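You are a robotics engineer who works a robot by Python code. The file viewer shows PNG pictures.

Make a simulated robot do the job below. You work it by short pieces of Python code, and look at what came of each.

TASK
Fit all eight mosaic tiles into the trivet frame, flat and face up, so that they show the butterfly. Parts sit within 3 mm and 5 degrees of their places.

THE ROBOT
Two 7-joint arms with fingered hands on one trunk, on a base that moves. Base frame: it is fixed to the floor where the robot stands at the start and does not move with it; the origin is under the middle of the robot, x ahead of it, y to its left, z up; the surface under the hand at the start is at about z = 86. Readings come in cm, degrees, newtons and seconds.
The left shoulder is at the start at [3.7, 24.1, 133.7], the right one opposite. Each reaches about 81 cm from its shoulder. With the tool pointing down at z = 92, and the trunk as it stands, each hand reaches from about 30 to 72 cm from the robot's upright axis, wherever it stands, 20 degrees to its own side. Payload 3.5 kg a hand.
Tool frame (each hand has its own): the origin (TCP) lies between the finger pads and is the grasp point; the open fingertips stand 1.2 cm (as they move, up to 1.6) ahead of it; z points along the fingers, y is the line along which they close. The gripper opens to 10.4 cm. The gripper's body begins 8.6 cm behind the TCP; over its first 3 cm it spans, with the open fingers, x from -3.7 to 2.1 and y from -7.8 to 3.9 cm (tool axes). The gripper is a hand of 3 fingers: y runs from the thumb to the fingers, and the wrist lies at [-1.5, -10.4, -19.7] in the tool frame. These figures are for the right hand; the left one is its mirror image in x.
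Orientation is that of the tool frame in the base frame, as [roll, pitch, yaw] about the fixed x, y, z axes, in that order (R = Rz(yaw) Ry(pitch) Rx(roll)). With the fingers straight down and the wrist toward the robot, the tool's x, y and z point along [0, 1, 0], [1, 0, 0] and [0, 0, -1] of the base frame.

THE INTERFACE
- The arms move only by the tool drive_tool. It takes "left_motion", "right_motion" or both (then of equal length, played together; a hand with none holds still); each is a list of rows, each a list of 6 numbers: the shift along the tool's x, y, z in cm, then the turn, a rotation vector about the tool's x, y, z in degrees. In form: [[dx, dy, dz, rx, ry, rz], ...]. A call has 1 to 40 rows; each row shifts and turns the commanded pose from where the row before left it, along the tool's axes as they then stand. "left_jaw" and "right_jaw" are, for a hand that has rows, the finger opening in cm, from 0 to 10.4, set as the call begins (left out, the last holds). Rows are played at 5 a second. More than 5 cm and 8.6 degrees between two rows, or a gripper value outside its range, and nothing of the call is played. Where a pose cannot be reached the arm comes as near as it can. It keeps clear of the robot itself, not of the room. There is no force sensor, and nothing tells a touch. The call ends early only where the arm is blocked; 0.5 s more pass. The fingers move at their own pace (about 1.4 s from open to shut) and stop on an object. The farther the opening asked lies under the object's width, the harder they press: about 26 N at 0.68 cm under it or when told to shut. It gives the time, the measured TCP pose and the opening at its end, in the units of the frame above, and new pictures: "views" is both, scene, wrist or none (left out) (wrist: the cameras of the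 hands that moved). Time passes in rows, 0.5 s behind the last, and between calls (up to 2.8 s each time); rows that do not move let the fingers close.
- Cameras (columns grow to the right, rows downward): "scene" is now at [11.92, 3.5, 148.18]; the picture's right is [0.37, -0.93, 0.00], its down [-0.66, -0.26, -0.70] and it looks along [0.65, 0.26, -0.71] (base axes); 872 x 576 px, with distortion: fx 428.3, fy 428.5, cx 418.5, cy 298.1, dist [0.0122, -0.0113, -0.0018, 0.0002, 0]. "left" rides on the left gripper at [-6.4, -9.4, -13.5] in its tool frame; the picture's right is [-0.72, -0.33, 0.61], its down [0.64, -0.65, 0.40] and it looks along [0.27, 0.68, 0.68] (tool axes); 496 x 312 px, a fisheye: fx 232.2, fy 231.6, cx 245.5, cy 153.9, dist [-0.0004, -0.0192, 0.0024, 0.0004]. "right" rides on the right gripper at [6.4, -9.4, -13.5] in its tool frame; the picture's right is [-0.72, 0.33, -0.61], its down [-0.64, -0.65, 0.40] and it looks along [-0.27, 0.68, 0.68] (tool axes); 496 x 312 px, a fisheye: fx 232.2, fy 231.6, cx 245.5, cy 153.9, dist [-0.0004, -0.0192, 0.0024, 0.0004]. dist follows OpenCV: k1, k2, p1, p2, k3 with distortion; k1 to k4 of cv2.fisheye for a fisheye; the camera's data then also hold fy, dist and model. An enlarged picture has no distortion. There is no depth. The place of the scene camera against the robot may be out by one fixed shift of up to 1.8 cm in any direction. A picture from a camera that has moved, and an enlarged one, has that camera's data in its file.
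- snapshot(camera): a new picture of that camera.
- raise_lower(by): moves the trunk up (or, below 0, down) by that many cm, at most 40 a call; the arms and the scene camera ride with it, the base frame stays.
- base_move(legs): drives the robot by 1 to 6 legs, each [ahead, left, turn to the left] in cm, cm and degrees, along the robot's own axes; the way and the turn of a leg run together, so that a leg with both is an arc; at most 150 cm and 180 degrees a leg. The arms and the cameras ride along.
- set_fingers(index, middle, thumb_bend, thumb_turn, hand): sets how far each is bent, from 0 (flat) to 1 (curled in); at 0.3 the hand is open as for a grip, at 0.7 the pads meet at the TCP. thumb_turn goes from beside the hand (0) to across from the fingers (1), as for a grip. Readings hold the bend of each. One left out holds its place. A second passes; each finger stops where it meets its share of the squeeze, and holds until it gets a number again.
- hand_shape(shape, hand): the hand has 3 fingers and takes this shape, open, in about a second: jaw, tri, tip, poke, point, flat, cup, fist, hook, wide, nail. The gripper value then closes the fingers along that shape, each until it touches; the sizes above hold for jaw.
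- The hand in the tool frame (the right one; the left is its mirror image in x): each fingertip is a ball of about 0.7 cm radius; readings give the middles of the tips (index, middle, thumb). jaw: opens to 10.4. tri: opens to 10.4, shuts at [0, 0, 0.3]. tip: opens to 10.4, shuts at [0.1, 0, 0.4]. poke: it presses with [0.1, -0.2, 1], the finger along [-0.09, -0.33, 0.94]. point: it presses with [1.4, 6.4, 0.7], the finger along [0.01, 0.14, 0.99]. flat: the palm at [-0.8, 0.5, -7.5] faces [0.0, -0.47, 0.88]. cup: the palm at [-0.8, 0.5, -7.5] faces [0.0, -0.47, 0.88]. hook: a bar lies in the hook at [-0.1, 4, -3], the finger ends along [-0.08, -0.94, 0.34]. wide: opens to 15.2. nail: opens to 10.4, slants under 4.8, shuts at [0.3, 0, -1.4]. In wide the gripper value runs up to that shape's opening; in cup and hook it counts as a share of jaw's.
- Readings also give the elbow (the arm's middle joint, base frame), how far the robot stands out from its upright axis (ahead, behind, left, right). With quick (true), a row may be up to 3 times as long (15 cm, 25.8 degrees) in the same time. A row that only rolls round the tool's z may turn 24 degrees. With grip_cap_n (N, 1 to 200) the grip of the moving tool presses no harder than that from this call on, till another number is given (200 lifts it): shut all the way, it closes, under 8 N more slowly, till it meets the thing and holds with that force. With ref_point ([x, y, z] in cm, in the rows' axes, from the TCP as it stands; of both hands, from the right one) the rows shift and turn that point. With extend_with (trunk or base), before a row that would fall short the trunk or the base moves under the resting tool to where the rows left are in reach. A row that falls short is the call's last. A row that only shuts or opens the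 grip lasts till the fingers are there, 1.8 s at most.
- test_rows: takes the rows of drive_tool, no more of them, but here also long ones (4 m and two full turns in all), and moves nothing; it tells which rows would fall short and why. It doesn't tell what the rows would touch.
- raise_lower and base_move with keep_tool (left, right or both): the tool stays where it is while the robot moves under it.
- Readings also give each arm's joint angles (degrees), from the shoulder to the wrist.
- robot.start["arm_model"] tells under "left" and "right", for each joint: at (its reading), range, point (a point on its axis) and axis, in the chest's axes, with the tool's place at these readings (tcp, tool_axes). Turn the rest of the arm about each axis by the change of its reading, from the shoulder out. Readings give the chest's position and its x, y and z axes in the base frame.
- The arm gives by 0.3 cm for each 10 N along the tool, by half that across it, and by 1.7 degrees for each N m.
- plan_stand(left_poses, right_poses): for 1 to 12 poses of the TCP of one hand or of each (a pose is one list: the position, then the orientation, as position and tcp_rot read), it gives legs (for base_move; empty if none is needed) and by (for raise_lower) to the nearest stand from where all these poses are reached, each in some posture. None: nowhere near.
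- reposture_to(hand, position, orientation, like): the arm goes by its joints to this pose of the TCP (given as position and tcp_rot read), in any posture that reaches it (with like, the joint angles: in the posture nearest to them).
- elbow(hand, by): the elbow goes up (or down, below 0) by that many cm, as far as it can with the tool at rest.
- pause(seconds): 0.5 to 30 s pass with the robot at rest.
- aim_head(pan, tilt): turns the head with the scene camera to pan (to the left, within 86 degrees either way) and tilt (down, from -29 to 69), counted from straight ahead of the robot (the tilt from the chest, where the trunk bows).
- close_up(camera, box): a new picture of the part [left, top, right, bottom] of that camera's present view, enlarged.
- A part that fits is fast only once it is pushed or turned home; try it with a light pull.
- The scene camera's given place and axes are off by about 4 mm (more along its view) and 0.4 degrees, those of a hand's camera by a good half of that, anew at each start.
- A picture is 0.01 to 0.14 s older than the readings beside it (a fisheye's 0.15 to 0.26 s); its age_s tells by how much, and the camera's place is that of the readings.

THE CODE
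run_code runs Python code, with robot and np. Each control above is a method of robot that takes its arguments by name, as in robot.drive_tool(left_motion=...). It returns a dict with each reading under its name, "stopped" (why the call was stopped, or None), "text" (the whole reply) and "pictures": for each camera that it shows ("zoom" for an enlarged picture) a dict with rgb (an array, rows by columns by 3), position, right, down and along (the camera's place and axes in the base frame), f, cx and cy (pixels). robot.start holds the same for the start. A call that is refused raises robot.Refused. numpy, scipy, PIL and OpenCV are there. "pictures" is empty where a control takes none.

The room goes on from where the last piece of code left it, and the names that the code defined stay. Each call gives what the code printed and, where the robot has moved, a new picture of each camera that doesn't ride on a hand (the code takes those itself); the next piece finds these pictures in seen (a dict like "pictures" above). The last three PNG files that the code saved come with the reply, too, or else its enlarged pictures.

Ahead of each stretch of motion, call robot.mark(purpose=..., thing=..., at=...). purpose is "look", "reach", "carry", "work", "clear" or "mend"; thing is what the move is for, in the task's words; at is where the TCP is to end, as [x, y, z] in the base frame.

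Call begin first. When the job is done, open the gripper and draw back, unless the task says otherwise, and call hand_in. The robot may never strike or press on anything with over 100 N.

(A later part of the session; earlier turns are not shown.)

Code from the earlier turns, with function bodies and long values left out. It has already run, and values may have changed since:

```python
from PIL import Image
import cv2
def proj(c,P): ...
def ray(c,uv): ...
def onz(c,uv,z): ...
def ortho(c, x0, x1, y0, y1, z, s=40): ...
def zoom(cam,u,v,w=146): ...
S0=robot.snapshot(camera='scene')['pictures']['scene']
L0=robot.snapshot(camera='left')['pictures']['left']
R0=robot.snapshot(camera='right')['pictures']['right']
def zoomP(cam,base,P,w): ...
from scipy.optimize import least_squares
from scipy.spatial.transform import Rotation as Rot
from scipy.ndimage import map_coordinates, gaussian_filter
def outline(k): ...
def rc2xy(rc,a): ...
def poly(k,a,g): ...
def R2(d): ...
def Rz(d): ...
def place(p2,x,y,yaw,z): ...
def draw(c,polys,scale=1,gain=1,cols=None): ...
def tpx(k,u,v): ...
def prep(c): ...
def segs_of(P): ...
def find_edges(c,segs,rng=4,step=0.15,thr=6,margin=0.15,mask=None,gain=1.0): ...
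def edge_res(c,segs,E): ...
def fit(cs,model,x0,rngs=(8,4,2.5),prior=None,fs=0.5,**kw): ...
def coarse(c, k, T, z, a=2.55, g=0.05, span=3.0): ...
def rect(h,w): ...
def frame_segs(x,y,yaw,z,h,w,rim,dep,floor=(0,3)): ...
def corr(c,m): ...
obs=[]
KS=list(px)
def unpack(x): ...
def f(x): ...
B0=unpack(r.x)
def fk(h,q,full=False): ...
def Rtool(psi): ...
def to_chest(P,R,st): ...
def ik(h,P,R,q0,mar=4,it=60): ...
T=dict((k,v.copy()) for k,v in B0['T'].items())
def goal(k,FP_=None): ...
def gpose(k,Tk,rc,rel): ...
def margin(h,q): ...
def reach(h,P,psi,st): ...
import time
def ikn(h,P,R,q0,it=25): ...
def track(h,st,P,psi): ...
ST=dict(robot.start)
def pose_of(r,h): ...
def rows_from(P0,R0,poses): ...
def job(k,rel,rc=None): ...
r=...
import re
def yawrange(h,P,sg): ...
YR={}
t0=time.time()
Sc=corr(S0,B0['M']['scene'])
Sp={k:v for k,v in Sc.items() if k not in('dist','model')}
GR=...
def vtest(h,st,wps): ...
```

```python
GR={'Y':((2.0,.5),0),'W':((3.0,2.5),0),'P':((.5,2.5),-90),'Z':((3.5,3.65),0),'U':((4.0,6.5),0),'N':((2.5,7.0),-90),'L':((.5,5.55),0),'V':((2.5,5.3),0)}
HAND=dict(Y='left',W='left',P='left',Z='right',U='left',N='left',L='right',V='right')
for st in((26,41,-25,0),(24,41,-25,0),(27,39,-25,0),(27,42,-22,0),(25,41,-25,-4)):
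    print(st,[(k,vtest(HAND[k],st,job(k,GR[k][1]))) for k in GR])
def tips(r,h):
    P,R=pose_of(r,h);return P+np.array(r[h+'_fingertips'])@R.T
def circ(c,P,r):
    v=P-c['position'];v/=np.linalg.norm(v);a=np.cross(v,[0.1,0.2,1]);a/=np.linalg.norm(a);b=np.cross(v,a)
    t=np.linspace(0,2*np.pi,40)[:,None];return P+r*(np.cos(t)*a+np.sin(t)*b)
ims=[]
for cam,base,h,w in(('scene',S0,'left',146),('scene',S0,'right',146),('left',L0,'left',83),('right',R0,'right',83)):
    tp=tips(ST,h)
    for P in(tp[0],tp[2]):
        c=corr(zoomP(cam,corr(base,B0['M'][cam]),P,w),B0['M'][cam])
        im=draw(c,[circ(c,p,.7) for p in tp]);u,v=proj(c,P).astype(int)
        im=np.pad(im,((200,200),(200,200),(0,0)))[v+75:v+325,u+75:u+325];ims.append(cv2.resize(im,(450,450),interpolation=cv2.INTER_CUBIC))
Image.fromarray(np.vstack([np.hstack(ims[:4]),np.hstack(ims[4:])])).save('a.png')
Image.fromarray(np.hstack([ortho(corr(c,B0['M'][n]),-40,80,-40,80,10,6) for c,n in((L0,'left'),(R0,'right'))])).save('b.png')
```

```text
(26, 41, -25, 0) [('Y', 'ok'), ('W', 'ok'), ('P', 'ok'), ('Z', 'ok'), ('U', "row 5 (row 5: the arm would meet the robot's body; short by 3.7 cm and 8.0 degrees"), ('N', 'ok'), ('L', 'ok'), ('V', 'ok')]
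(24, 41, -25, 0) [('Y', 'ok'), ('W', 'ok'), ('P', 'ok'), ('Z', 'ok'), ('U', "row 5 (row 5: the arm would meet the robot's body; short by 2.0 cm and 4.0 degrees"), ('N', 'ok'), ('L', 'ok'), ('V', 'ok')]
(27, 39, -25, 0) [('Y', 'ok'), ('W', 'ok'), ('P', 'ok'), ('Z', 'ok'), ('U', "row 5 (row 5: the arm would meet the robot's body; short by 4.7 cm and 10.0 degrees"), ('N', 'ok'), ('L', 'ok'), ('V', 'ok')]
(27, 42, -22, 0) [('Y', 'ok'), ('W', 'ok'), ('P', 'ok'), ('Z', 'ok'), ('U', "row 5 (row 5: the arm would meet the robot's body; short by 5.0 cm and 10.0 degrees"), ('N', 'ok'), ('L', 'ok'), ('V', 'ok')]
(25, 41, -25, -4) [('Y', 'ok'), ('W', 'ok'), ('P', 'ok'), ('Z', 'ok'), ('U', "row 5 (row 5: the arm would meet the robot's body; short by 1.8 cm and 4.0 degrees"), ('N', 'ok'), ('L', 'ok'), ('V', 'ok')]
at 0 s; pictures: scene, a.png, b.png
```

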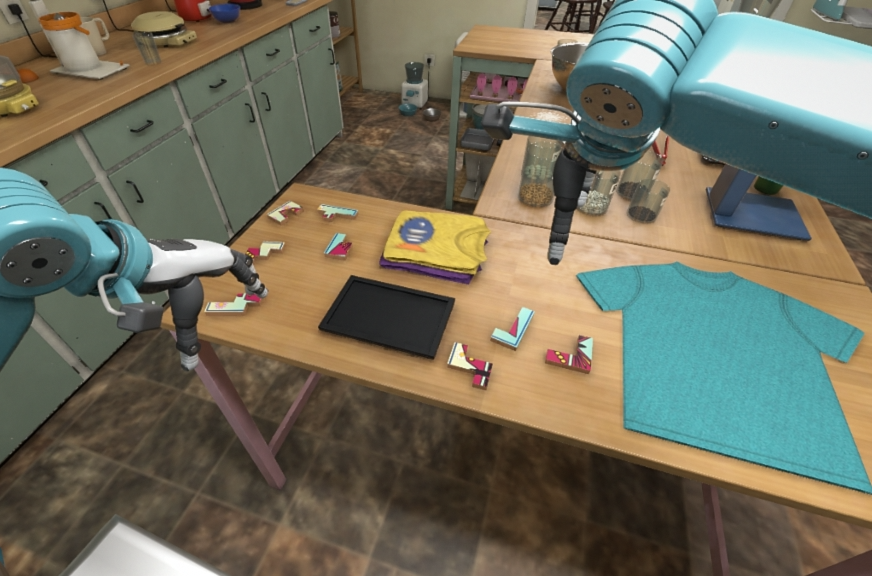

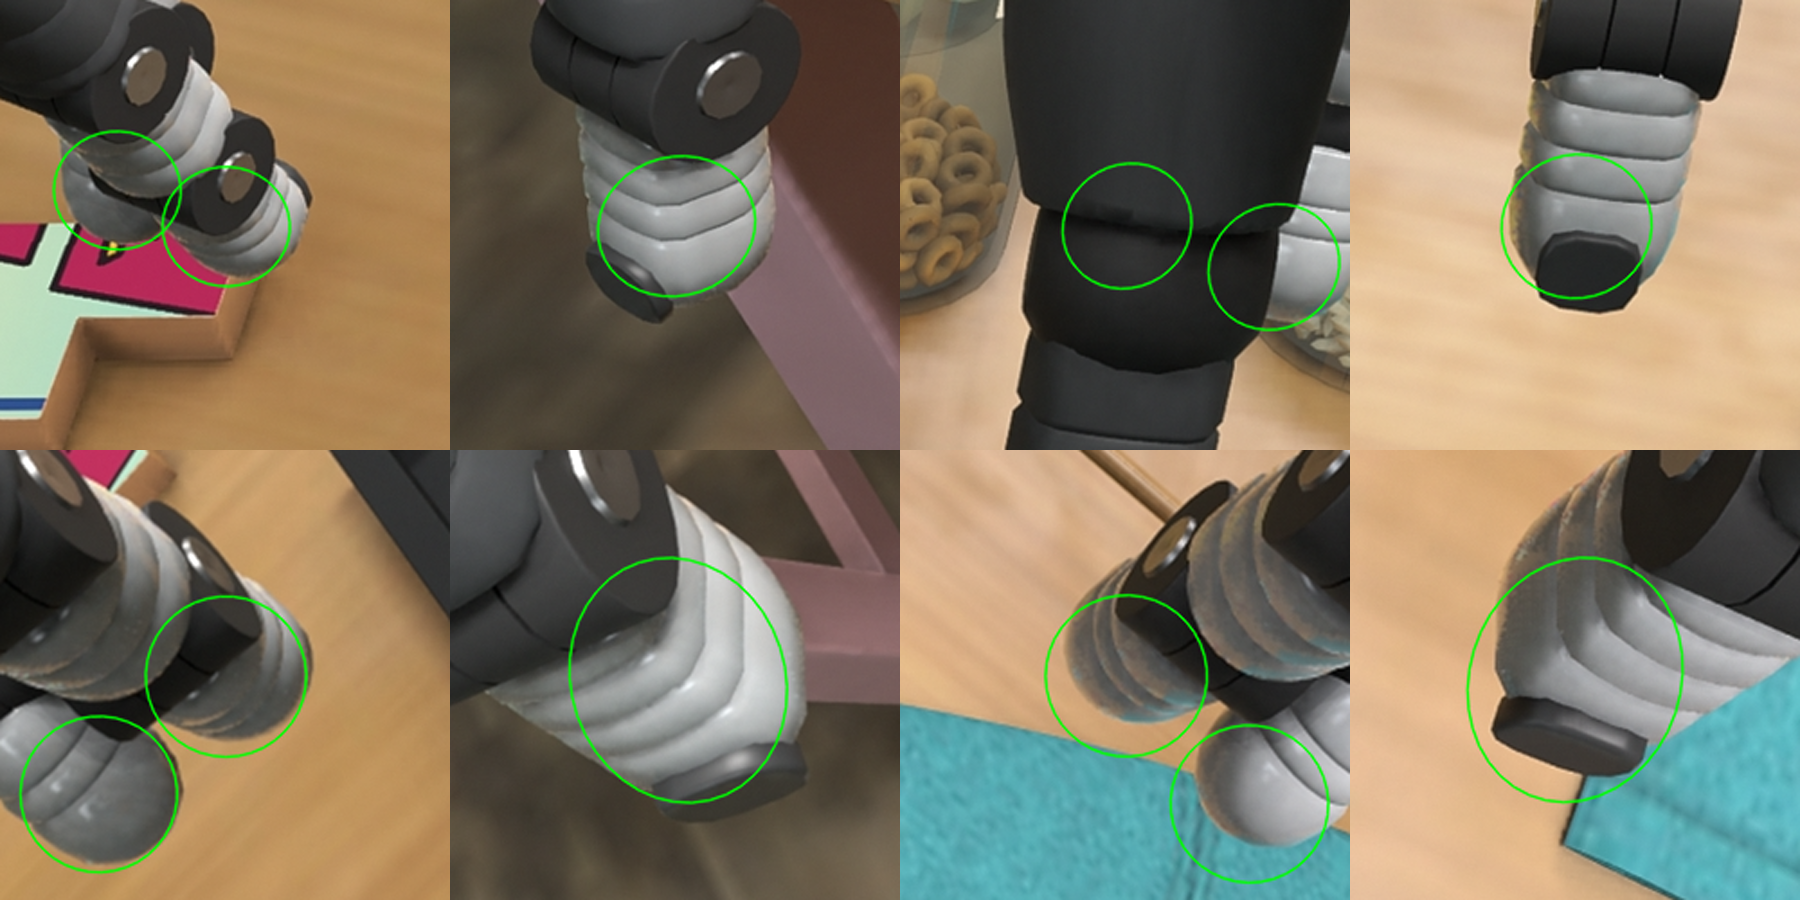

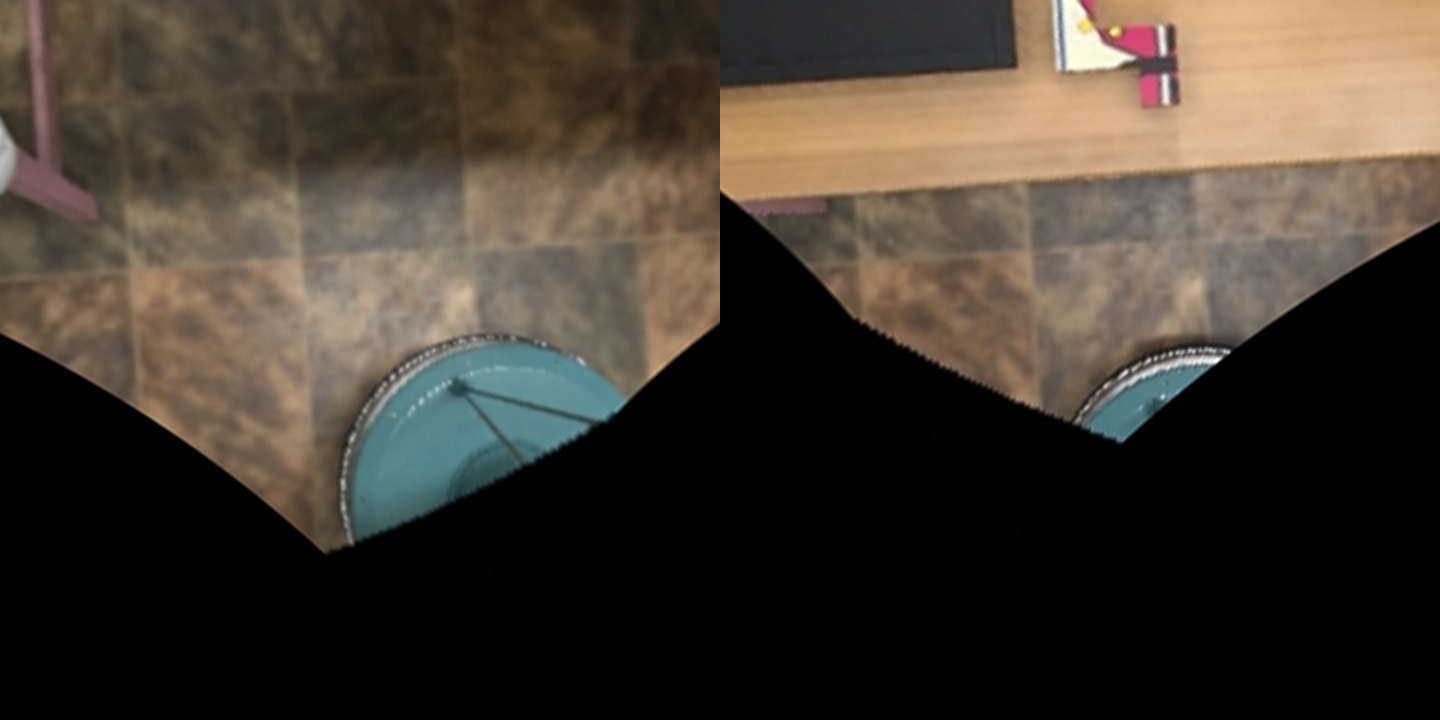

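```python
for st in((22,40,-25,-5),(23,38,-25,-7),(22,38,-22,-8),(23,40,-28,-5),(24,38,-30,-4),(21,40,-25,-9)):
    print(st,[(k,v) for k in GR for v in [vtest(HAND[k],st,job(k,GR[k][1]))] if v!='ok'])
for st in((26,42,-25,-3),(25,42,-25,-6)):
    print(st,'U45',vtest('left',st,job('U',0,(4,4.5))))
```

```text
(22, 40, -25, -5) []
(23, 38, -25, -7) [('U', "row 5 (row 5: the arm would meet the robot's body; short by 1.7 cm and 4.0 degrees")]
(22, 38, -22, -8) [('U', "row 5 (row 5: the arm would meet the robot's body; short by 1.8 cm and 4.0 degrees")]
(23, 40, -28, -5) [('U', "row 5 (row 5: the arm would meet the robot's body; short by 0.4 cm and 1.0 degrees")]
(24, 38, -30, -4) [('W', 'row 7 (row 7: joint 4 at its end (1 is at the shoulder); short by 10.8 cm and 55.0 degrees'), ('U', "row 5 (row 5: the arm would meet the robot's body; short by 1.8 cm and 4.0 degrees")]
(21, 40, -25, -9) [('U', "row 5 (row 5: the arm would meet the robot's body; short by 2.4 cm and 5.0 degrees")]
(26, 42, -25, -3) U45 ok
(25, 42, -25, -6) U45 row 5 (row 5: the arm would meet the robot's body; short by 1.8 cm and 4.0 degrees
at 0 s; pictures: scene
```

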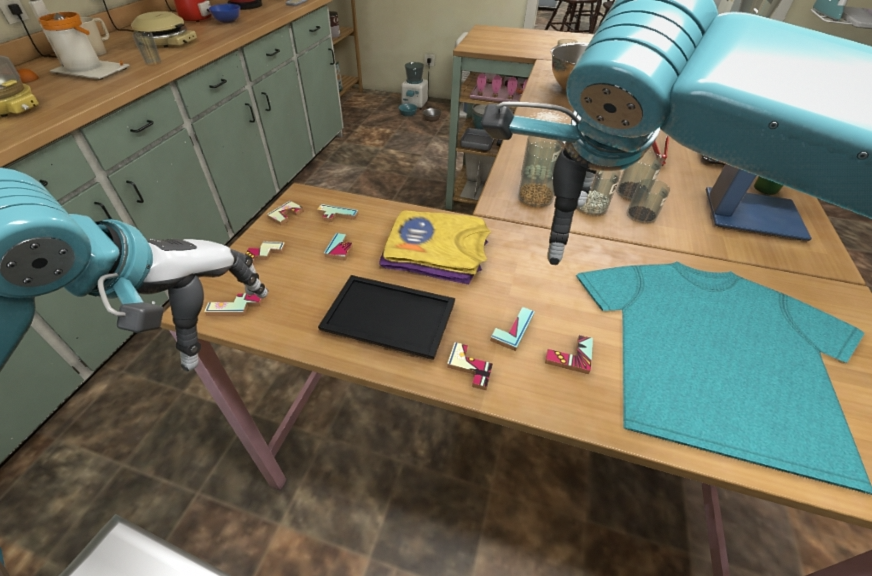

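```python
th=np.radians(-25);V=np.array([[np.sin(th),-(1-np.cos(th))],[1-np.cos(th),np.sin(th)]])/th
leg=np.linalg.solve(V,[23.5,41]);print(leg)
robot.mark(purpose='reach',thing='the mosaic tiles (stand at the table)',at=[68.6,59.7,110.2])
r=robot.base_move(legs=[[float(leg[0]),float(leg[1]),-25.0]]);ST=r;print(r['text'])
```

```text
[14.181 45.474]
clock: 2.9
left_position: [68.5, 59.23, 110.21]
left_tcp_rot: [179.9, 0.0, 65.1]
left_width: 10.35
left_shape: jaw
left_bend: [0.3, 0.3, 0.3, 0.97]
left_fingertips: [[-0.57, 5.8, 0.31], [1.1, 5.92, 0.43], [0.02, -5.92, 0.2]]
left_joint angles: [-10.1, 46.0, 27.0, 143.6, 49.8, -94.7, 23.2]
left_elbow: [44.51, 82.09, 113.64]
right_position: [73.27, 20.11, 119.13]
right_tcp_rot: [-180.0, 0.0, 65.1]
right_width: 10.35
right_shape: jaw
right_bend: [0.3, 0.3, 0.3, 0.97]
right_fingertips: [[0.58, 5.84, 0.27], [-1.1, 5.85, 0.42], [-0.03, -5.94, 0.24]]
right_joint angles: [96.0, 6.9, -84.7, 82.2, 56.8, -86.3, 74.8]
right_elbow: [43.74, 3.63, 135.48]
trunk travel left (down, up): [-43.2, 32.2]
robot x, y, heading: [23.33, 40.37, -25.2]
stands out: [61.6, 24.0, 54.2, 30.9]
chest position: [24.69, 39.67, 133.78]
chest axes: [[0.9062, -0.4204, -0.0458], [0.4209, 0.9071, 0.0008], [0.0412, -0.0201, 0.9989]]
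head pan, tilt: [21.8, 45.5]
at 3 s; pictures: scene
```

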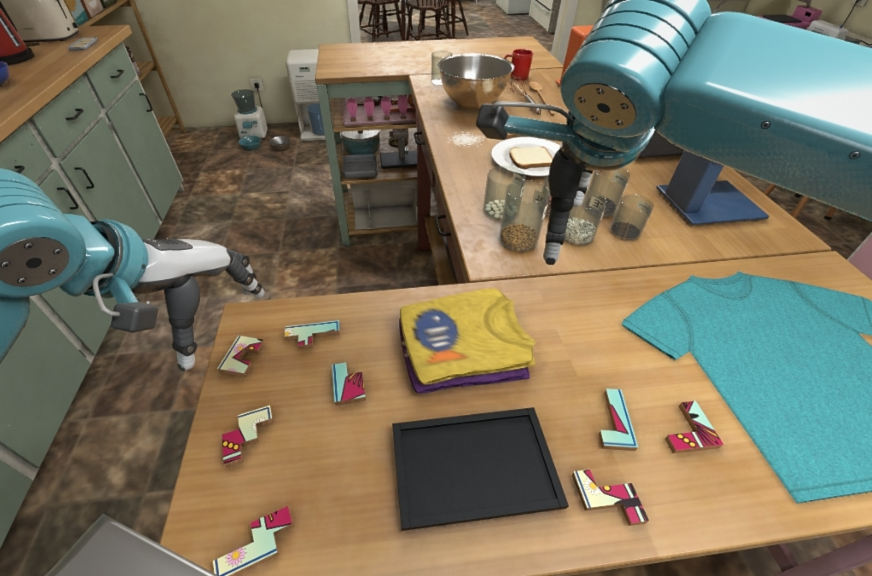

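```python
PAR={};PRI={}
def addp(n,v,s=None):
    PAR[n]=np.atleast_1d(np.array(v,float))
    if s is not None:PRI[n]=(np.zeros_like(PAR[n]) if n.startswith(('M','S')) else PAR[n].copy(),np.atleast_1d(np.array(s,float)))
addp('Mscene',B0['M']['scene'],[1,1,1,.3,.3,.3]);addp('Mleft',B0['M']['left'],[.17]*6);addp('Mright',B0['M']['right'],[.17]*6)
addp('zt',B0['zt']);addp('ag',[B0['a'],B0['g']]);addp('F',B0['F'][:4]);addp('Fd',B0['F'][4:])
for k in KS:addp('T'+k,B0['T'][k])
OBS=[]
def camof(c,cam,sid,p=None):
    p=p or PAR
    return corr(c,p['M'+cam]+p['S'+cam+str(sid)])
def newshot(cam,sid):
    if 'S'+cam+str(sid) not in PAR:addp('S'+cam+str(sid),np.zeros(6),[.05]*3+[.1]*3)
def o_table(k,name=None):
    name=name or 'T'+k
    return (['zt','ag',name],lambda p:segs_of(place(poly(k,*p['ag']),*p[name],p['zt'][0])))
def o_frame(name='F',floor=(0,3)):
    return ([name,'Fd'],lambda p:frame_segs(*p[name],*p['Fd'],floor=floor))
def addobs(cam,sid,c,obj,E,tag=''):
    newshot(cam,sid)
    st=max(1,len(E[0])//90);E=tuple(e[::st] for e in E)
    OBS.append(dict(cam=cam,sid=sid,c=c,deps=['M'+cam,'S'+cam+str(sid)]+obj[0],fn=obj[1],E=E,tag=tag))
def ores(o,p): 
    c=camof(o['c'],o['cam'],o['sid'],p)
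    if 'rf' in o:return o['rf'](c,p)
    return edge_res(c,o['fn'](p),o['E'])/0.8
def BA(free=None,obs=None,it=6,verbose=False):
    obs=OBS if obs is None else obs
    names=[n for n in PAR if (free is None or n in free) and any(n in o['deps'] for o in obs)]
    ix={};N=0
    for n in names:ix[n]=slice(N,N+len(PAR[n]));N+=len(PAR[n])
    for _ in range(it):
        H=np.eye(N)*1e-6;g=np.zeros(N)
        for o in obs:
            ds=[n for n in o['deps'] if n in ix]
            if not ds:continue
            r0=ores(o,PAR);w=1/(1+(r0/(0.8 if _>1 else 6))**2) if 'rf' not in o else np.ones_like(r0);J=[];id_=[]
            for n in ds:
                for j in range(len(PAR[n])):
                    PAR[n][j]+=1e-4;J.append((ores(o,PAR)-r0)/1e-4);PAR[n][j]-=1e-4;id_.append(ix[n].start+j)
            J=np.array(J).T;H[np.ix_(id_,id_)]+=J.T@(J*w[:,None]);g[id_]+=J.T@(w*r0)
        for n in names:
            if n in PRI:
                m,s=PRI[n];H[ix[n],ix[n]]+=np.diag(1/s**2);g[ix[n]]+=(PAR[n]-m)/s**2
        d=-np.linalg.solve(H,g)
        for n in names:PAR[n]+=d[ix[n]]
        if _>2 and abs(d).max()<2e-3:break
    sd=np.sqrt(np.diag(np.linalg.inv(H)));return {n:sd[ix[n]] for n in names}
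for n,c,k,E in obs:addobs(n,0,c,o_frame() if k=='F' else o_table(k),E,k)
def see_tile(cam,sid,base,k,w=None,name=None,span=1.5):
    name=name or 'T'+k;newshot(cam,sid);zt=PAR['zt'][0];a,g=PAR['ag'];t=PAR[name]
    b=camof(base,cam,sid);uv=proj(b,place(poly(k,a,g),*t,zt));H,W=base['rgb'].shape[:2]
    ext=np.ptp(uv,axis=0);w=w or max(146 if cam=='scene' else 83,ext[0]*1.25,ext[1]*1.25*(W/H if cam=='scene' else 1))
    u,v=(uv.max(0)+uv.min(0))/2
    z=zoomUV(cam,base,u,v,w);c=camof(z,cam,sid);t=coarse(c,k,t,zt,a,g,span)
    x,inf=fit([c],lambda x:segs_of(place(poly(k,a,g),*x)),np.r_[t,zt],rngs=(5,3,2),prior=lambda x:np.array([(x[3]-zt)/.5]))
    return z,c,x,inf
def zoomUV(cam,base,u,v,w):
    H,W=base['rgb'].shape[:2];h=min(w*H/W if cam=='scene' else w,H)
    u=np.clip(u,w/2,W-w/2);v=np.clip(v,h/2,H-h/2)
    return robot.close_up(camera=cam,box=[float(u-w/2),float(v-h/2),float(u+w/2),float(v+h/2)])['pictures']['zoom']
S1=robot.snapshot(camera='scene')['pictures']['scene'];L1=robot.snapshot(camera='left')['pictures']['left'];R1=robot.snapshot(camera='right')['pictures']['right']
for k in KS:
    z,c,x,inf=see_tile('scene',1,S1,k);print(k,x,PAR['T'+k],inf['n'],inf['inl'],inf['med']);addobs('scene',1,z,o_table(k),inf['E'][0],k)
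z=zoomUV('scene',S1,480,468,195);c=camof(z,'scene',1)
x,inf=fit([c],lambda x:frame_segs(*x,*PAR['Fd']),np.r_[PAR['F'][:2]+x[:2]*0,PAR['F'][2:]],rngs=(16,8,4,2),thr=1.5);print(x,PAR['F'],inf['n'],inf['inl'])
Image.fromarray(draw(c,[np.array(s) for s in frame_segs(*x,*PAR['Fd'])],2,2)).save('c.png');zF1,EF1=z,inf['E'][0]
Image.fromarray(np.hstack([L1['rgb'],R1['rgb']])).resize((1984,624),Image.LANCZOS).save('w.png')
```

```text
U [  82.38    67.84  -104.478   86.636] [  82.765   67.776 -104.336] 182 179 0.21
Y [ 87.078  55.847 -84.42   86.597] [ 87.417  55.766 -84.413] 181 179 0.12
P [75.128 48.429 97.904 86.571] [75.445 48.361 97.728] 153 148 0.14
W [  67.206   63.655 -162.623   86.538] [  67.526   63.503 -162.371] 175 173 0.16
N [ 51.486  58.66  -67.934  86.516] [ 51.806  58.484 -67.945] 167 166 0.08
Z [ 54.652  10.992 -86.433  86.664] [ 55.056  10.959 -86.44 ] 181 181 0.1
L [ 65.569   5.439 -97.575  86.787] [ 66.016   5.357 -97.543] 187 186 0.07
V [ 63.479  -5.86  -86.781  86.639] [ 63.868  -5.83  -86.794] 185 176 0.24
[60.237 29.03   3.878 87.026] [60.545 28.975  3.886 87.184] 1114 1091
at 3 s; pictures: c.png, w.png
```

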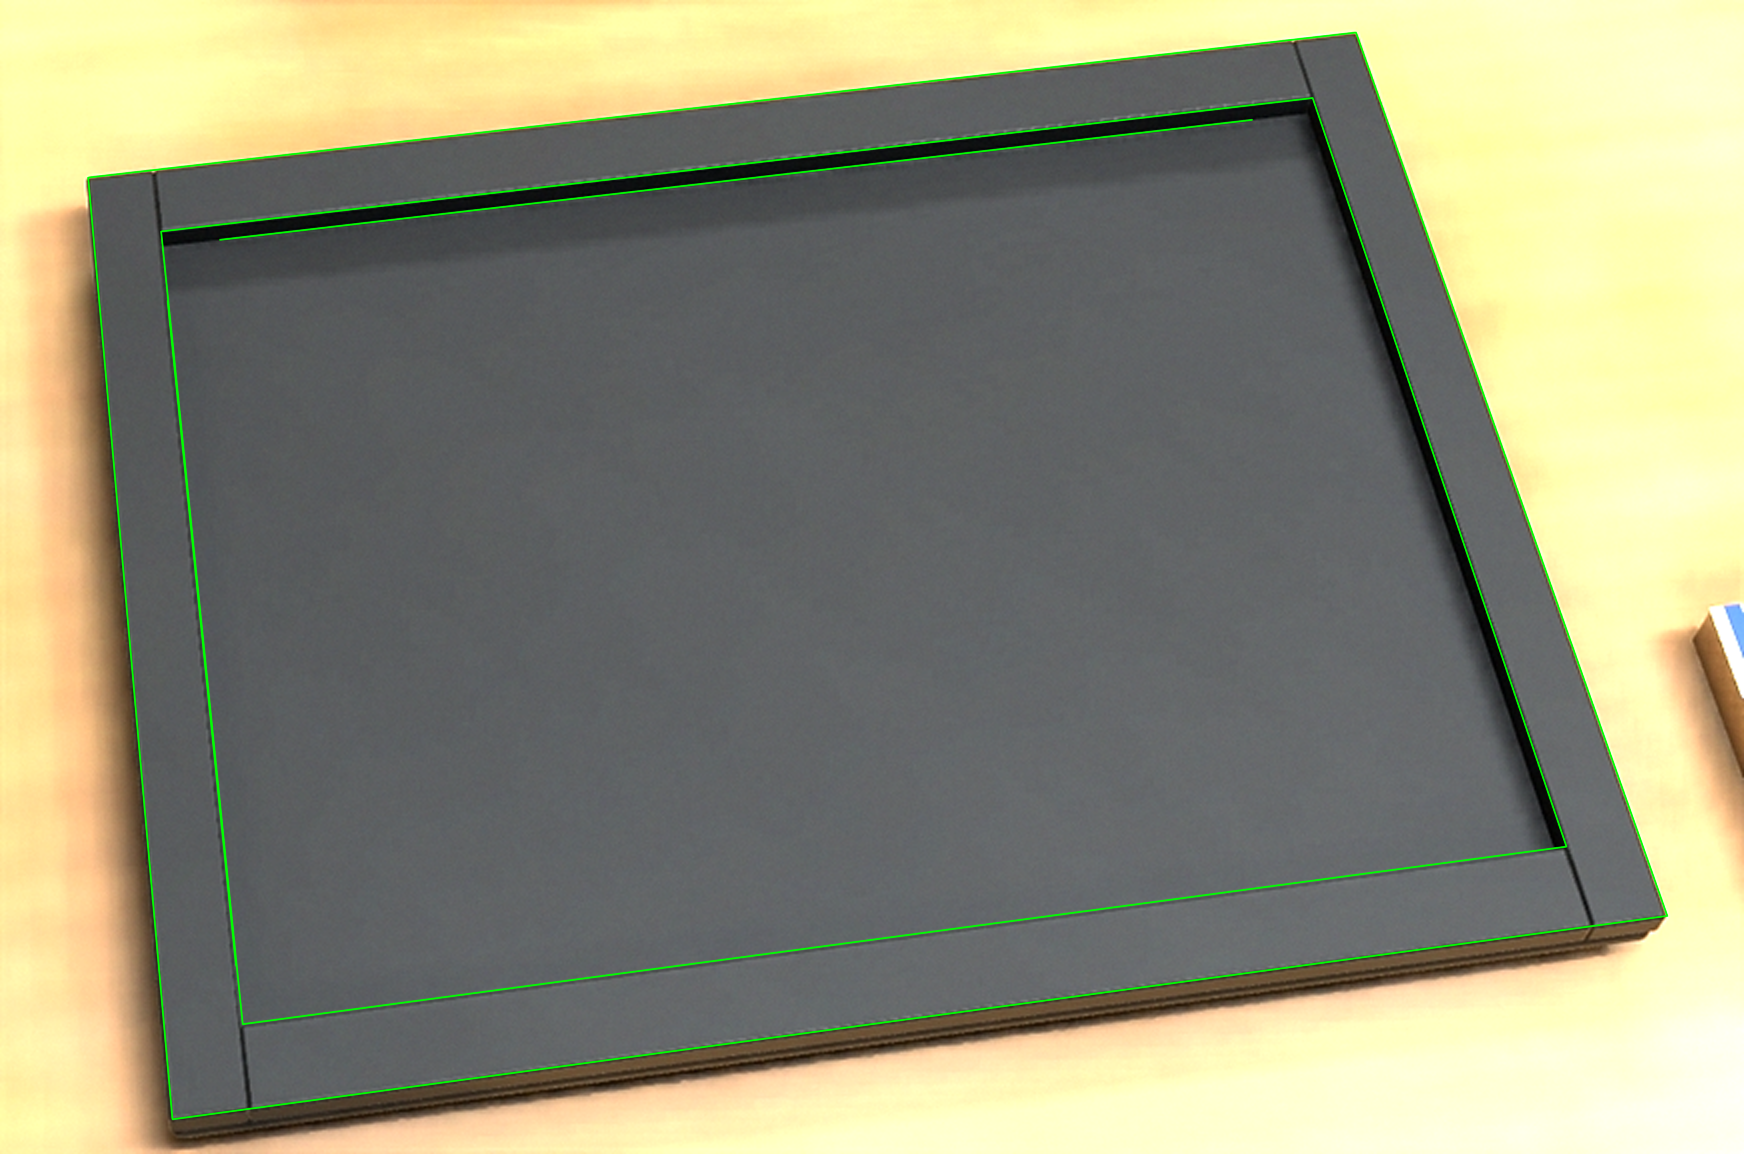

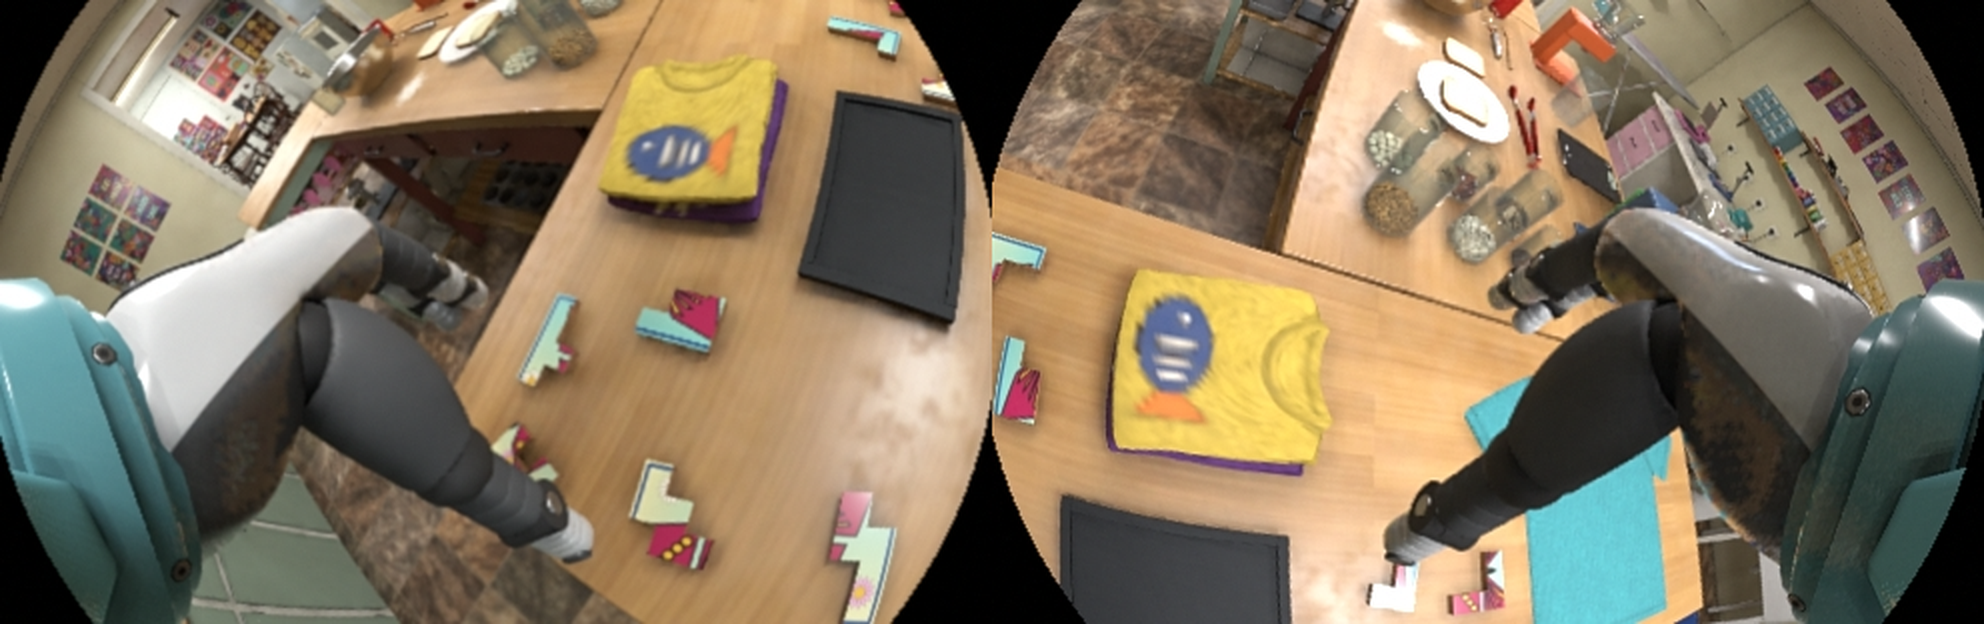

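```python
addobs('scene',1,zF1,o_frame(),EF1,'F')
for cam,base,ks in(('left',L1,'YPW'),('right',R1,'P')):
    for k in ks:
        z,c,x,inf=see_tile(cam,1,base,k);print(cam,k,x,PAR['T'+k],inf['n'],inf['inl'],inf['med']);addobs(cam,1,z,o_table(k),inf['E'][0],k)
sd=BA()
def show(names):
    for n in names:print(n,PAR[n],sd.get(n))
show(['Mscene','Mleft','Mright','zt','ag','F','Fd']+[n for n in PAR if n[0]=='S']+['T'+k for k in KS])
print([(o['cam'][0]+str(o['sid'])+o['tag'],round(float(np.median(abs(ores(o,PAR)))),2)) for o in OBS])
ims=[];TIPZ={}
for cam,base,h,w in(('scene',S1,'left',146),('scene',S1,'right',146),('left',L1,'left',83),('right',R1,'right',83)):
    tp=tips(ST,h)
    for j,P in enumerate(((tp[0]+tp[1])/2,tp[2])):
        z=zoomUV(cam,base,*proj(camof(base,cam,1),P),w);c=camof(z,cam,1);TIPZ[cam,h,j]=z
        im=draw(c,[circ(c,p,.66) for p in tp]);u,v=proj(c,P).astype(int)
        im=np.pad(im,((200,200),(200,200),(0,0)))[v+75:v+325,u+75:u+325];ims.append(cv2.resize(im,(450,450),interpolation=cv2.INTER_CUBIC))
Image.fromarray(np.vstack([np.hstack(ims[:4]),np.hstack(ims[4:])])).save('a.png')
```

```text
left Y [ 86.814  55.241 -84.502  86.668] [ 87.417  55.766 -84.413] 181 173 0.16
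left P [74.861 47.825 97.837 86.606] [75.445 48.361 97.728] 153 148 0.11
left W [  66.941   63.024 -162.593   86.591] [  67.526   63.503 -162.371] 174 168 0.14
right P [74.976 48.042 97.718 86.644] [75.445 48.361 97.728] 153 144 0.12
Mscene [ 0.27   1.069 -0.451 -0.118 -0.119 -0.005] [0.133 0.126 0.149 0.071 0.088 0.088]
Mleft [-0.001 -0.143 -0.013 -0.362  0.034  0.016] [0.122 0.141 0.122 0.084 0.077 0.082]
Mright [-0.262 -0.233 -0.017  0.017  0.018 -0.116] [0.112 0.108 0.117 0.091 0.088 0.09 ]
zt [87.113] [0.148]
ag [2.499 0.036] [0.005 0.001]
F [60.114 28.912  4.069 87.549] [0.103 0.109 0.084 0.148]
Fd [12.597 20.128  1.136  0.531] [0.026 0.04  0.005 0.012]
Sscene0 [-0.126 -0.033 -0.007 -0.022 -0.021  0.016] [0.043 0.04  0.04  0.069 0.069 0.069]
Sleft0 [ 0.082 -0.059 -0.033 -0.014  0.034  0.033] [0.043 0.043 0.041 0.07  0.071 0.069]
Sright0 [-0.014 -0.008  0.001 -0.029  0.041 -0.062] [0.046 0.046 0.046 0.079 0.074 0.076]
Sscene1 [ 0.126  0.035  0.006  0.009  0.008 -0.016] [0.043 0.04  0.04  0.07  0.069 0.069]
Sleft1 [-0.083  0.046  0.032 -0.112 -0.022 -0.027] [0.043 0.043 0.04  0.073 0.072 0.069]
Sright1 [-0.009 -0.012 -0.002  0.035 -0.035  0.022] [0.047 0.047 0.047 0.086 0.079 0.083]
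TU [  81.859   67.297 -104.299] [0.134 0.163 0.121]
TY [ 86.484  55.453 -84.283] [0.125 0.145 0.1  ]
TP [74.714 48.092 98.087] [0.114 0.132 0.091]
TW [  66.851   63.066 -162.441] [0.129 0.155 0.089]
TN [ 51.371  58.078 -67.758] [0.13  0.15  0.087]
TZ [ 54.713  11.076 -86.192] [0.097 0.096 0.088]
TL [ 65.547   5.585 -97.33 ] [0.091 0.09  0.088]
TV [ 63.457  -5.469 -86.566] [0.091 0.09  0.093]
[('s0U', 0.26), ('s0Y', 0.23), ('s0P', 0.3), ('s0W', 0.41), ('s0N', 0.42), ('s0Z', 0.16), ('s0L', 0.16), ('s0V', 0.22), ('l0Z', 0.11), ('l0L', 0.16), ('l0V', 0.46), ('r0Z', 0.19), ('r0L', 0.26), ('r0V', 0.2), ('s0F', 0.33), ('l0F', 0.16), ('r0F', 0.21), ('r0P', 0.26), ('s1U', 0.27), ('s1Y', 0.16), ('s1P', 0.17), ('s1W', 0.21), ('s1N', 0.12), ('s1Z', 0.19), ('s1L', 0.15), ('s1V', 0.34), ('s1F', 0.34), ('l1Y', 0.21), ('l1P', 0.13), ('l1W', 0.2), ('r1P', 0.2)]
at 3 s; pictures: a.png
```

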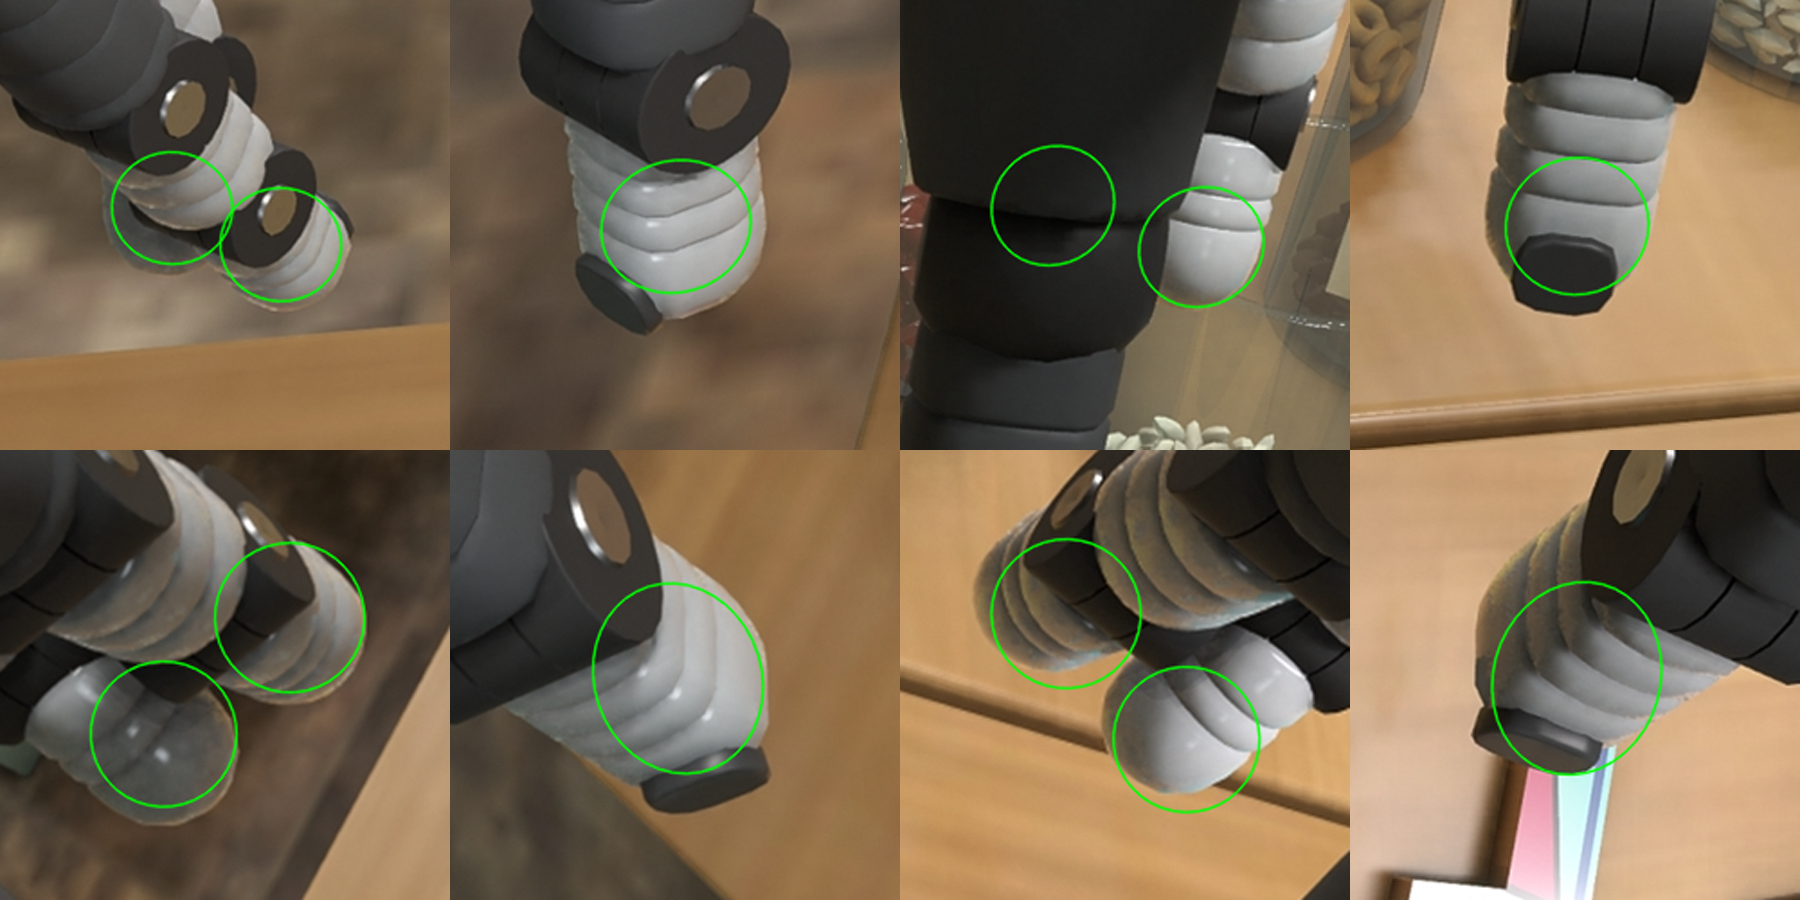

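```python
def camof(c,cam,sid,p=None):
    p=p or PAR
    d=corr(c,p['M'+cam]+p['S'+cam+str(sid)])
    if cam=='scene': d['position']=d['position']+p['Wscene']
    return d
addp('Wscene',[0,0,0],[1,1,1]);PRI['Mscene']=(np.zeros(6),np.array([.25,.25,.4,.3,.3,.3]))
for o in OBS:
    if o['cam']=='scene':o['deps'].append('Wscene')
_add=addobs
def addobs(cam,sid,c,obj,E,tag=''):
    _add(cam,sid,c,obj,E,tag)
    if cam=='scene':OBS[-1]['deps'].append('Wscene')
PRI['ag']=(np.array([2.5,.04]),np.array([.002,.02]))
sd=BA();show(['Wscene','Mscene','Mleft','Mright','zt','ag','F','Fd']+[n for n in PAR if n[0]=='S'])
# silhouette points of finger balls, picked in a.png (1.8x crops)
oldcam={}
def ballpts(key,P,pts,col,row,shift):
    return None
addp('rb',[.66],[.05])
def add_ball(cam,sid,z,P,angs,c0=None,rng=12,tag='ball'):
    """P: ball centre (base frame, by the readings); angs: picture directions (deg, 90=down) where the outline is free"""
    c=camof(z,cam,sid);off=np.zeros(2) if c0 is None else np.array(c0,float)
    for rg in(rng,5,3):
        C=circ(c,P,PAR['rb'][0]);uv=proj(c,C)+off;ce=proj(c,P)+off;im=prep(z);pts=[]
        an=np.degrees(np.arctan2(*(uv-ce).T[::-1]));rad=np.linalg.norm(uv-ce,axis=1);o_=np.argsort(an)
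        for a in np.arange(angs[0],angs[1]+1,6):
            r0=np.interp((a+180)%360-180,an[o_],rad[o_],period=360);d=np.array([np.cos(np.radians(a)),np.sin(np.radians(a))])
            s=np.arange(r0-rg,r0+rg,.25);q=ce+s[:,None]*d
            pr=np.stack([map_coordinates(im[...,ch],[q[:,1],q[:,0]],order=1) for ch in range(3)],-1)
            br=(pr[:,0]-pr[:,2])/(pr.sum(1)+10);g=br[4:]-br[:-4];j=g.argmax();pts.append((q[j+2],d,s[j+2]-r0))
        D=np.array([p[1] for p in pts]);e=np.array([p[2] for p in pts])
        off=off+least_squares(lambda x:np.r_[D@x-e,x*.02],[0,0],loss='soft_l1',f_scale=.5).x
    Q=np.array([p[0] for p in pts])
    def rf(c,p,Q=Q,P=P):
        d=ray(c,Q);v=P-c['position'];return (np.linalg.norm(np.cross(d,v),axis=1)-p['rb'][0])/.09
    OBS.append(dict(cam=cam,sid=sid,c=z,deps=['M'+cam,'S'+cam+str(sid),'rb']+(['Wscene'] if cam=='scene' else []),rf=rf,tag=tag,Q=Q,P=P));return off
tl,tr=tips(ST,'left'),tips(ST,'right')
print(add_ball('left',1,TIPZ['left','left',0],tl[1],(0,140)),add_ball('left',1,TIPZ['left','left',0],tl[0],(-10,110)))
print(add_ball('right',1,TIPZ['right','right',0],tr[1],(40,180),rng=16),add_ball('right',1,TIPZ['right','right',0],tr[0],(70,190),rng=16))
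print(add_ball('scene',1,TIPZ['scene','left',0],tl[1],(60,190)),add_ball('scene',1,TIPZ['scene','left',0],tl[0],(20,140)),add_ball('scene',1,TIPZ['scene','right',0],tr[1],(0,110)))
sd=BA();show(['rb','Wscene','Mscene','Mleft','Mright','zt','ag','F','Fd']+[n for n in PAR if n[0]=='S']+['T'+k for k in KS])
print([(o['cam'][0]+str(o['sid'])+o['tag'],round(float(np.median(abs(ores(o,PAR)))),2)) for o in OBS])
ims=[]
for (cam,h,j),z in TIPZ.items():
    tp=tips(ST,h);P=((tp[0]+tp[1])/2,tp[2])[j];c=camof(z,cam,1)
    im=draw(c,[circ(c,p,PAR['rb'][0]) for p in tp]);u,v=proj(c,P).astype(int)
    for o in OBS:
        if o['c'] is z:
            for q in o['Q']:im[int(round(q[1])),int(round(q[0]))]=(255,0,0)
    im=np.pad(im,((200,200),(200,200),(0,0)))[v+75:v+325,u+75:u+325];ims.append(cv2.resize(im,(450,450),interpolation=cv2.INTER_CUBIC))
Image.fromarray(np.vstack([np.hstack(ims[:4]),np.hstack(ims[4:])])).save('a.png')
```

```text
Wscene [-1.042 -0.171 -0.491] [0.186 0.173 0.319]
Mscene [ 0.13   0.117 -0.186 -0.101 -0.018  0.095] [0.158 0.215 0.268 0.071 0.087 0.088]
Mleft [ 0.018 -0.027 -0.089 -0.262  0.076  0.087] [0.12  0.112 0.12  0.084 0.077 0.081]
Mright [-0.329 -0.141 -0.144 -0.067  0.094 -0.06 ] [0.114 0.111 0.114 0.091 0.089 0.089]
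zt [87.12] [0.128]
ag [2.499 0.037] [0.002 0.001]
F [59.947 28.915  3.92  87.559] [0.106 0.103 0.083 0.128]
Fd [12.596 20.124  1.136  0.531] [0.013 0.019 0.005 0.012]
Sscene0 [ 0.009 -0.026 -0.014 -0.024 -0.001  0.016] [0.048 0.042 0.042 0.069 0.069 0.069]
Sleft0 [ 0.058 -0.01  -0.043 -0.022  0.035  0.062] [0.043 0.044 0.041 0.07  0.071 0.069]
Sright0 [-0.036 -0.006 -0.023 -0.052  0.007 -0.023] [0.046 0.046 0.046 0.079 0.075 0.076]
Sscene1 [-0.003  0.031  0.011  0.013 -0.001 -0.005] [0.047 0.042 0.042 0.07  0.069 0.069]
Sleft1 [-0.056  0.007  0.036 -0.069 -0.009 -0.032] [0.043 0.044 0.041 0.073 0.071 0.069]
Sright1 [ 0.007 -0.006  0.01   0.029  0.026  0.002] [0.047 0.047 0.047 0.086 0.08  0.082]
[ 3.868 12.587] [0.993 7.501]
[-1.479 -1.522] [-1.612 -2.302]
[-3.519  6.911] [2.65  4.756] [4.867 3.058]
rb [0.722] [0.024]
Wscene [-1.023 -0.156 -0.474] [0.168 0.147 0.299]
Mscene [ 0.129  0.093 -0.13  -0.104  0.002  0.117] [0.148 0.213 0.26  0.071 0.077 0.076]
Mleft [-0.008 -0.096 -0.047 -0.275  0.075  0.129] [0.049 0.053 0.065 0.074 0.073 0.073]
Mright [-0.355 -0.111 -0.127 -0.072  0.135  0.027] [0.053 0.054 0.066 0.087 0.082 0.071]
zt [87.151] [0.055]
ag [2.498 0.037] [0.002 0.001]
F [59.999 28.913  3.888 87.589] [0.051 0.027 0.052 0.056]
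Fd [12.589 20.11   1.135  0.53 ] [0.012 0.017 0.005 0.012]
Sscene0 [ 0.006 -0.026 -0.012 -0.023 -0.002  0.018] [0.047 0.042 0.042 0.069 0.069 0.069]
Sleft0 [ 0.046  0.013 -0.041  0.004  0.044  0.044] [0.042 0.041 0.039 0.069 0.071 0.068]
Sright0 [-0.034 -0.044 -0.024 -0.028  0.014 -0.071] [0.042 0.042 0.044 0.077 0.073 0.07 ]
Sscene1 [-0.001  0.03   0.01   0.011  0.002 -0.005] [0.047 0.042 0.042 0.07  0.069 0.069]
Sleft1 [-0.046 -0.021  0.037 -0.099 -0.017  0.001] [0.041 0.04  0.038 0.07  0.07  0.069]
Sright1 [0.003 0.035 0.013 0.004 0.033 0.08 ] [0.042 0.042 0.045 0.084 0.077 0.071]
TU [  81.855   67.204 -104.475] [0.062 0.027 0.101]
TY [ 86.441  55.353 -84.468] [0.061 0.022 0.076]
TP [74.652 48.033 97.897] [0.055 0.019 0.064]
TW [  66.841   63.02  -162.615] [0.056 0.027 0.06 ]
TN [ 51.355  58.082 -67.937] [0.052 0.032 0.057]
TZ [ 54.546  11.11  -86.384] [0.053 0.035 0.057]
TL [ 65.356   5.589 -97.509] [0.057 0.034 0.059]
TV [ 63.232  -5.449 -86.75 ] [0.061 0.041 0.066]
[('s0U', 0.24), ('s0Y', 0.2), ('s0P', 0.31), ('s0W', 0.4), ('s0N', 0.37), ('s0Z', 0.16), ('s0L', 0.16), ('s0V', 0.22), ('l0Z', 0.12), ('l0L', 0.15), ('l0V', 0.44), ('r0Z', 0.17), ('r0L', 0.27), ('r0V', 0.21), ('s0F', 0.36), ('l0F', 0.15), ('r0F', 0.2), ('r0P', 0.27), ('s1U', 0.29), ('s1Y', 0.16), ('s1P', 0.16), ('s1W', 0.22), ('s1N', 0.12), ('s1Z', 0.16), ('s1L', 0.14), ('s1V', 0.34), ('s1F', 0.35), ('l1Y', 0.23), ('l1P', 0.14), ('l1W', 0.22), ('r1P', 0.2), ('l1ball', 0.57), ('l1ball', 0.65), ('r1ball', 0.13), ('r1ball', 0.27), ('s1ball', 0.24), ('s1ball', 0.39), ('s1ball', 0.28)]
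at 3 s; pictures: a.png
```

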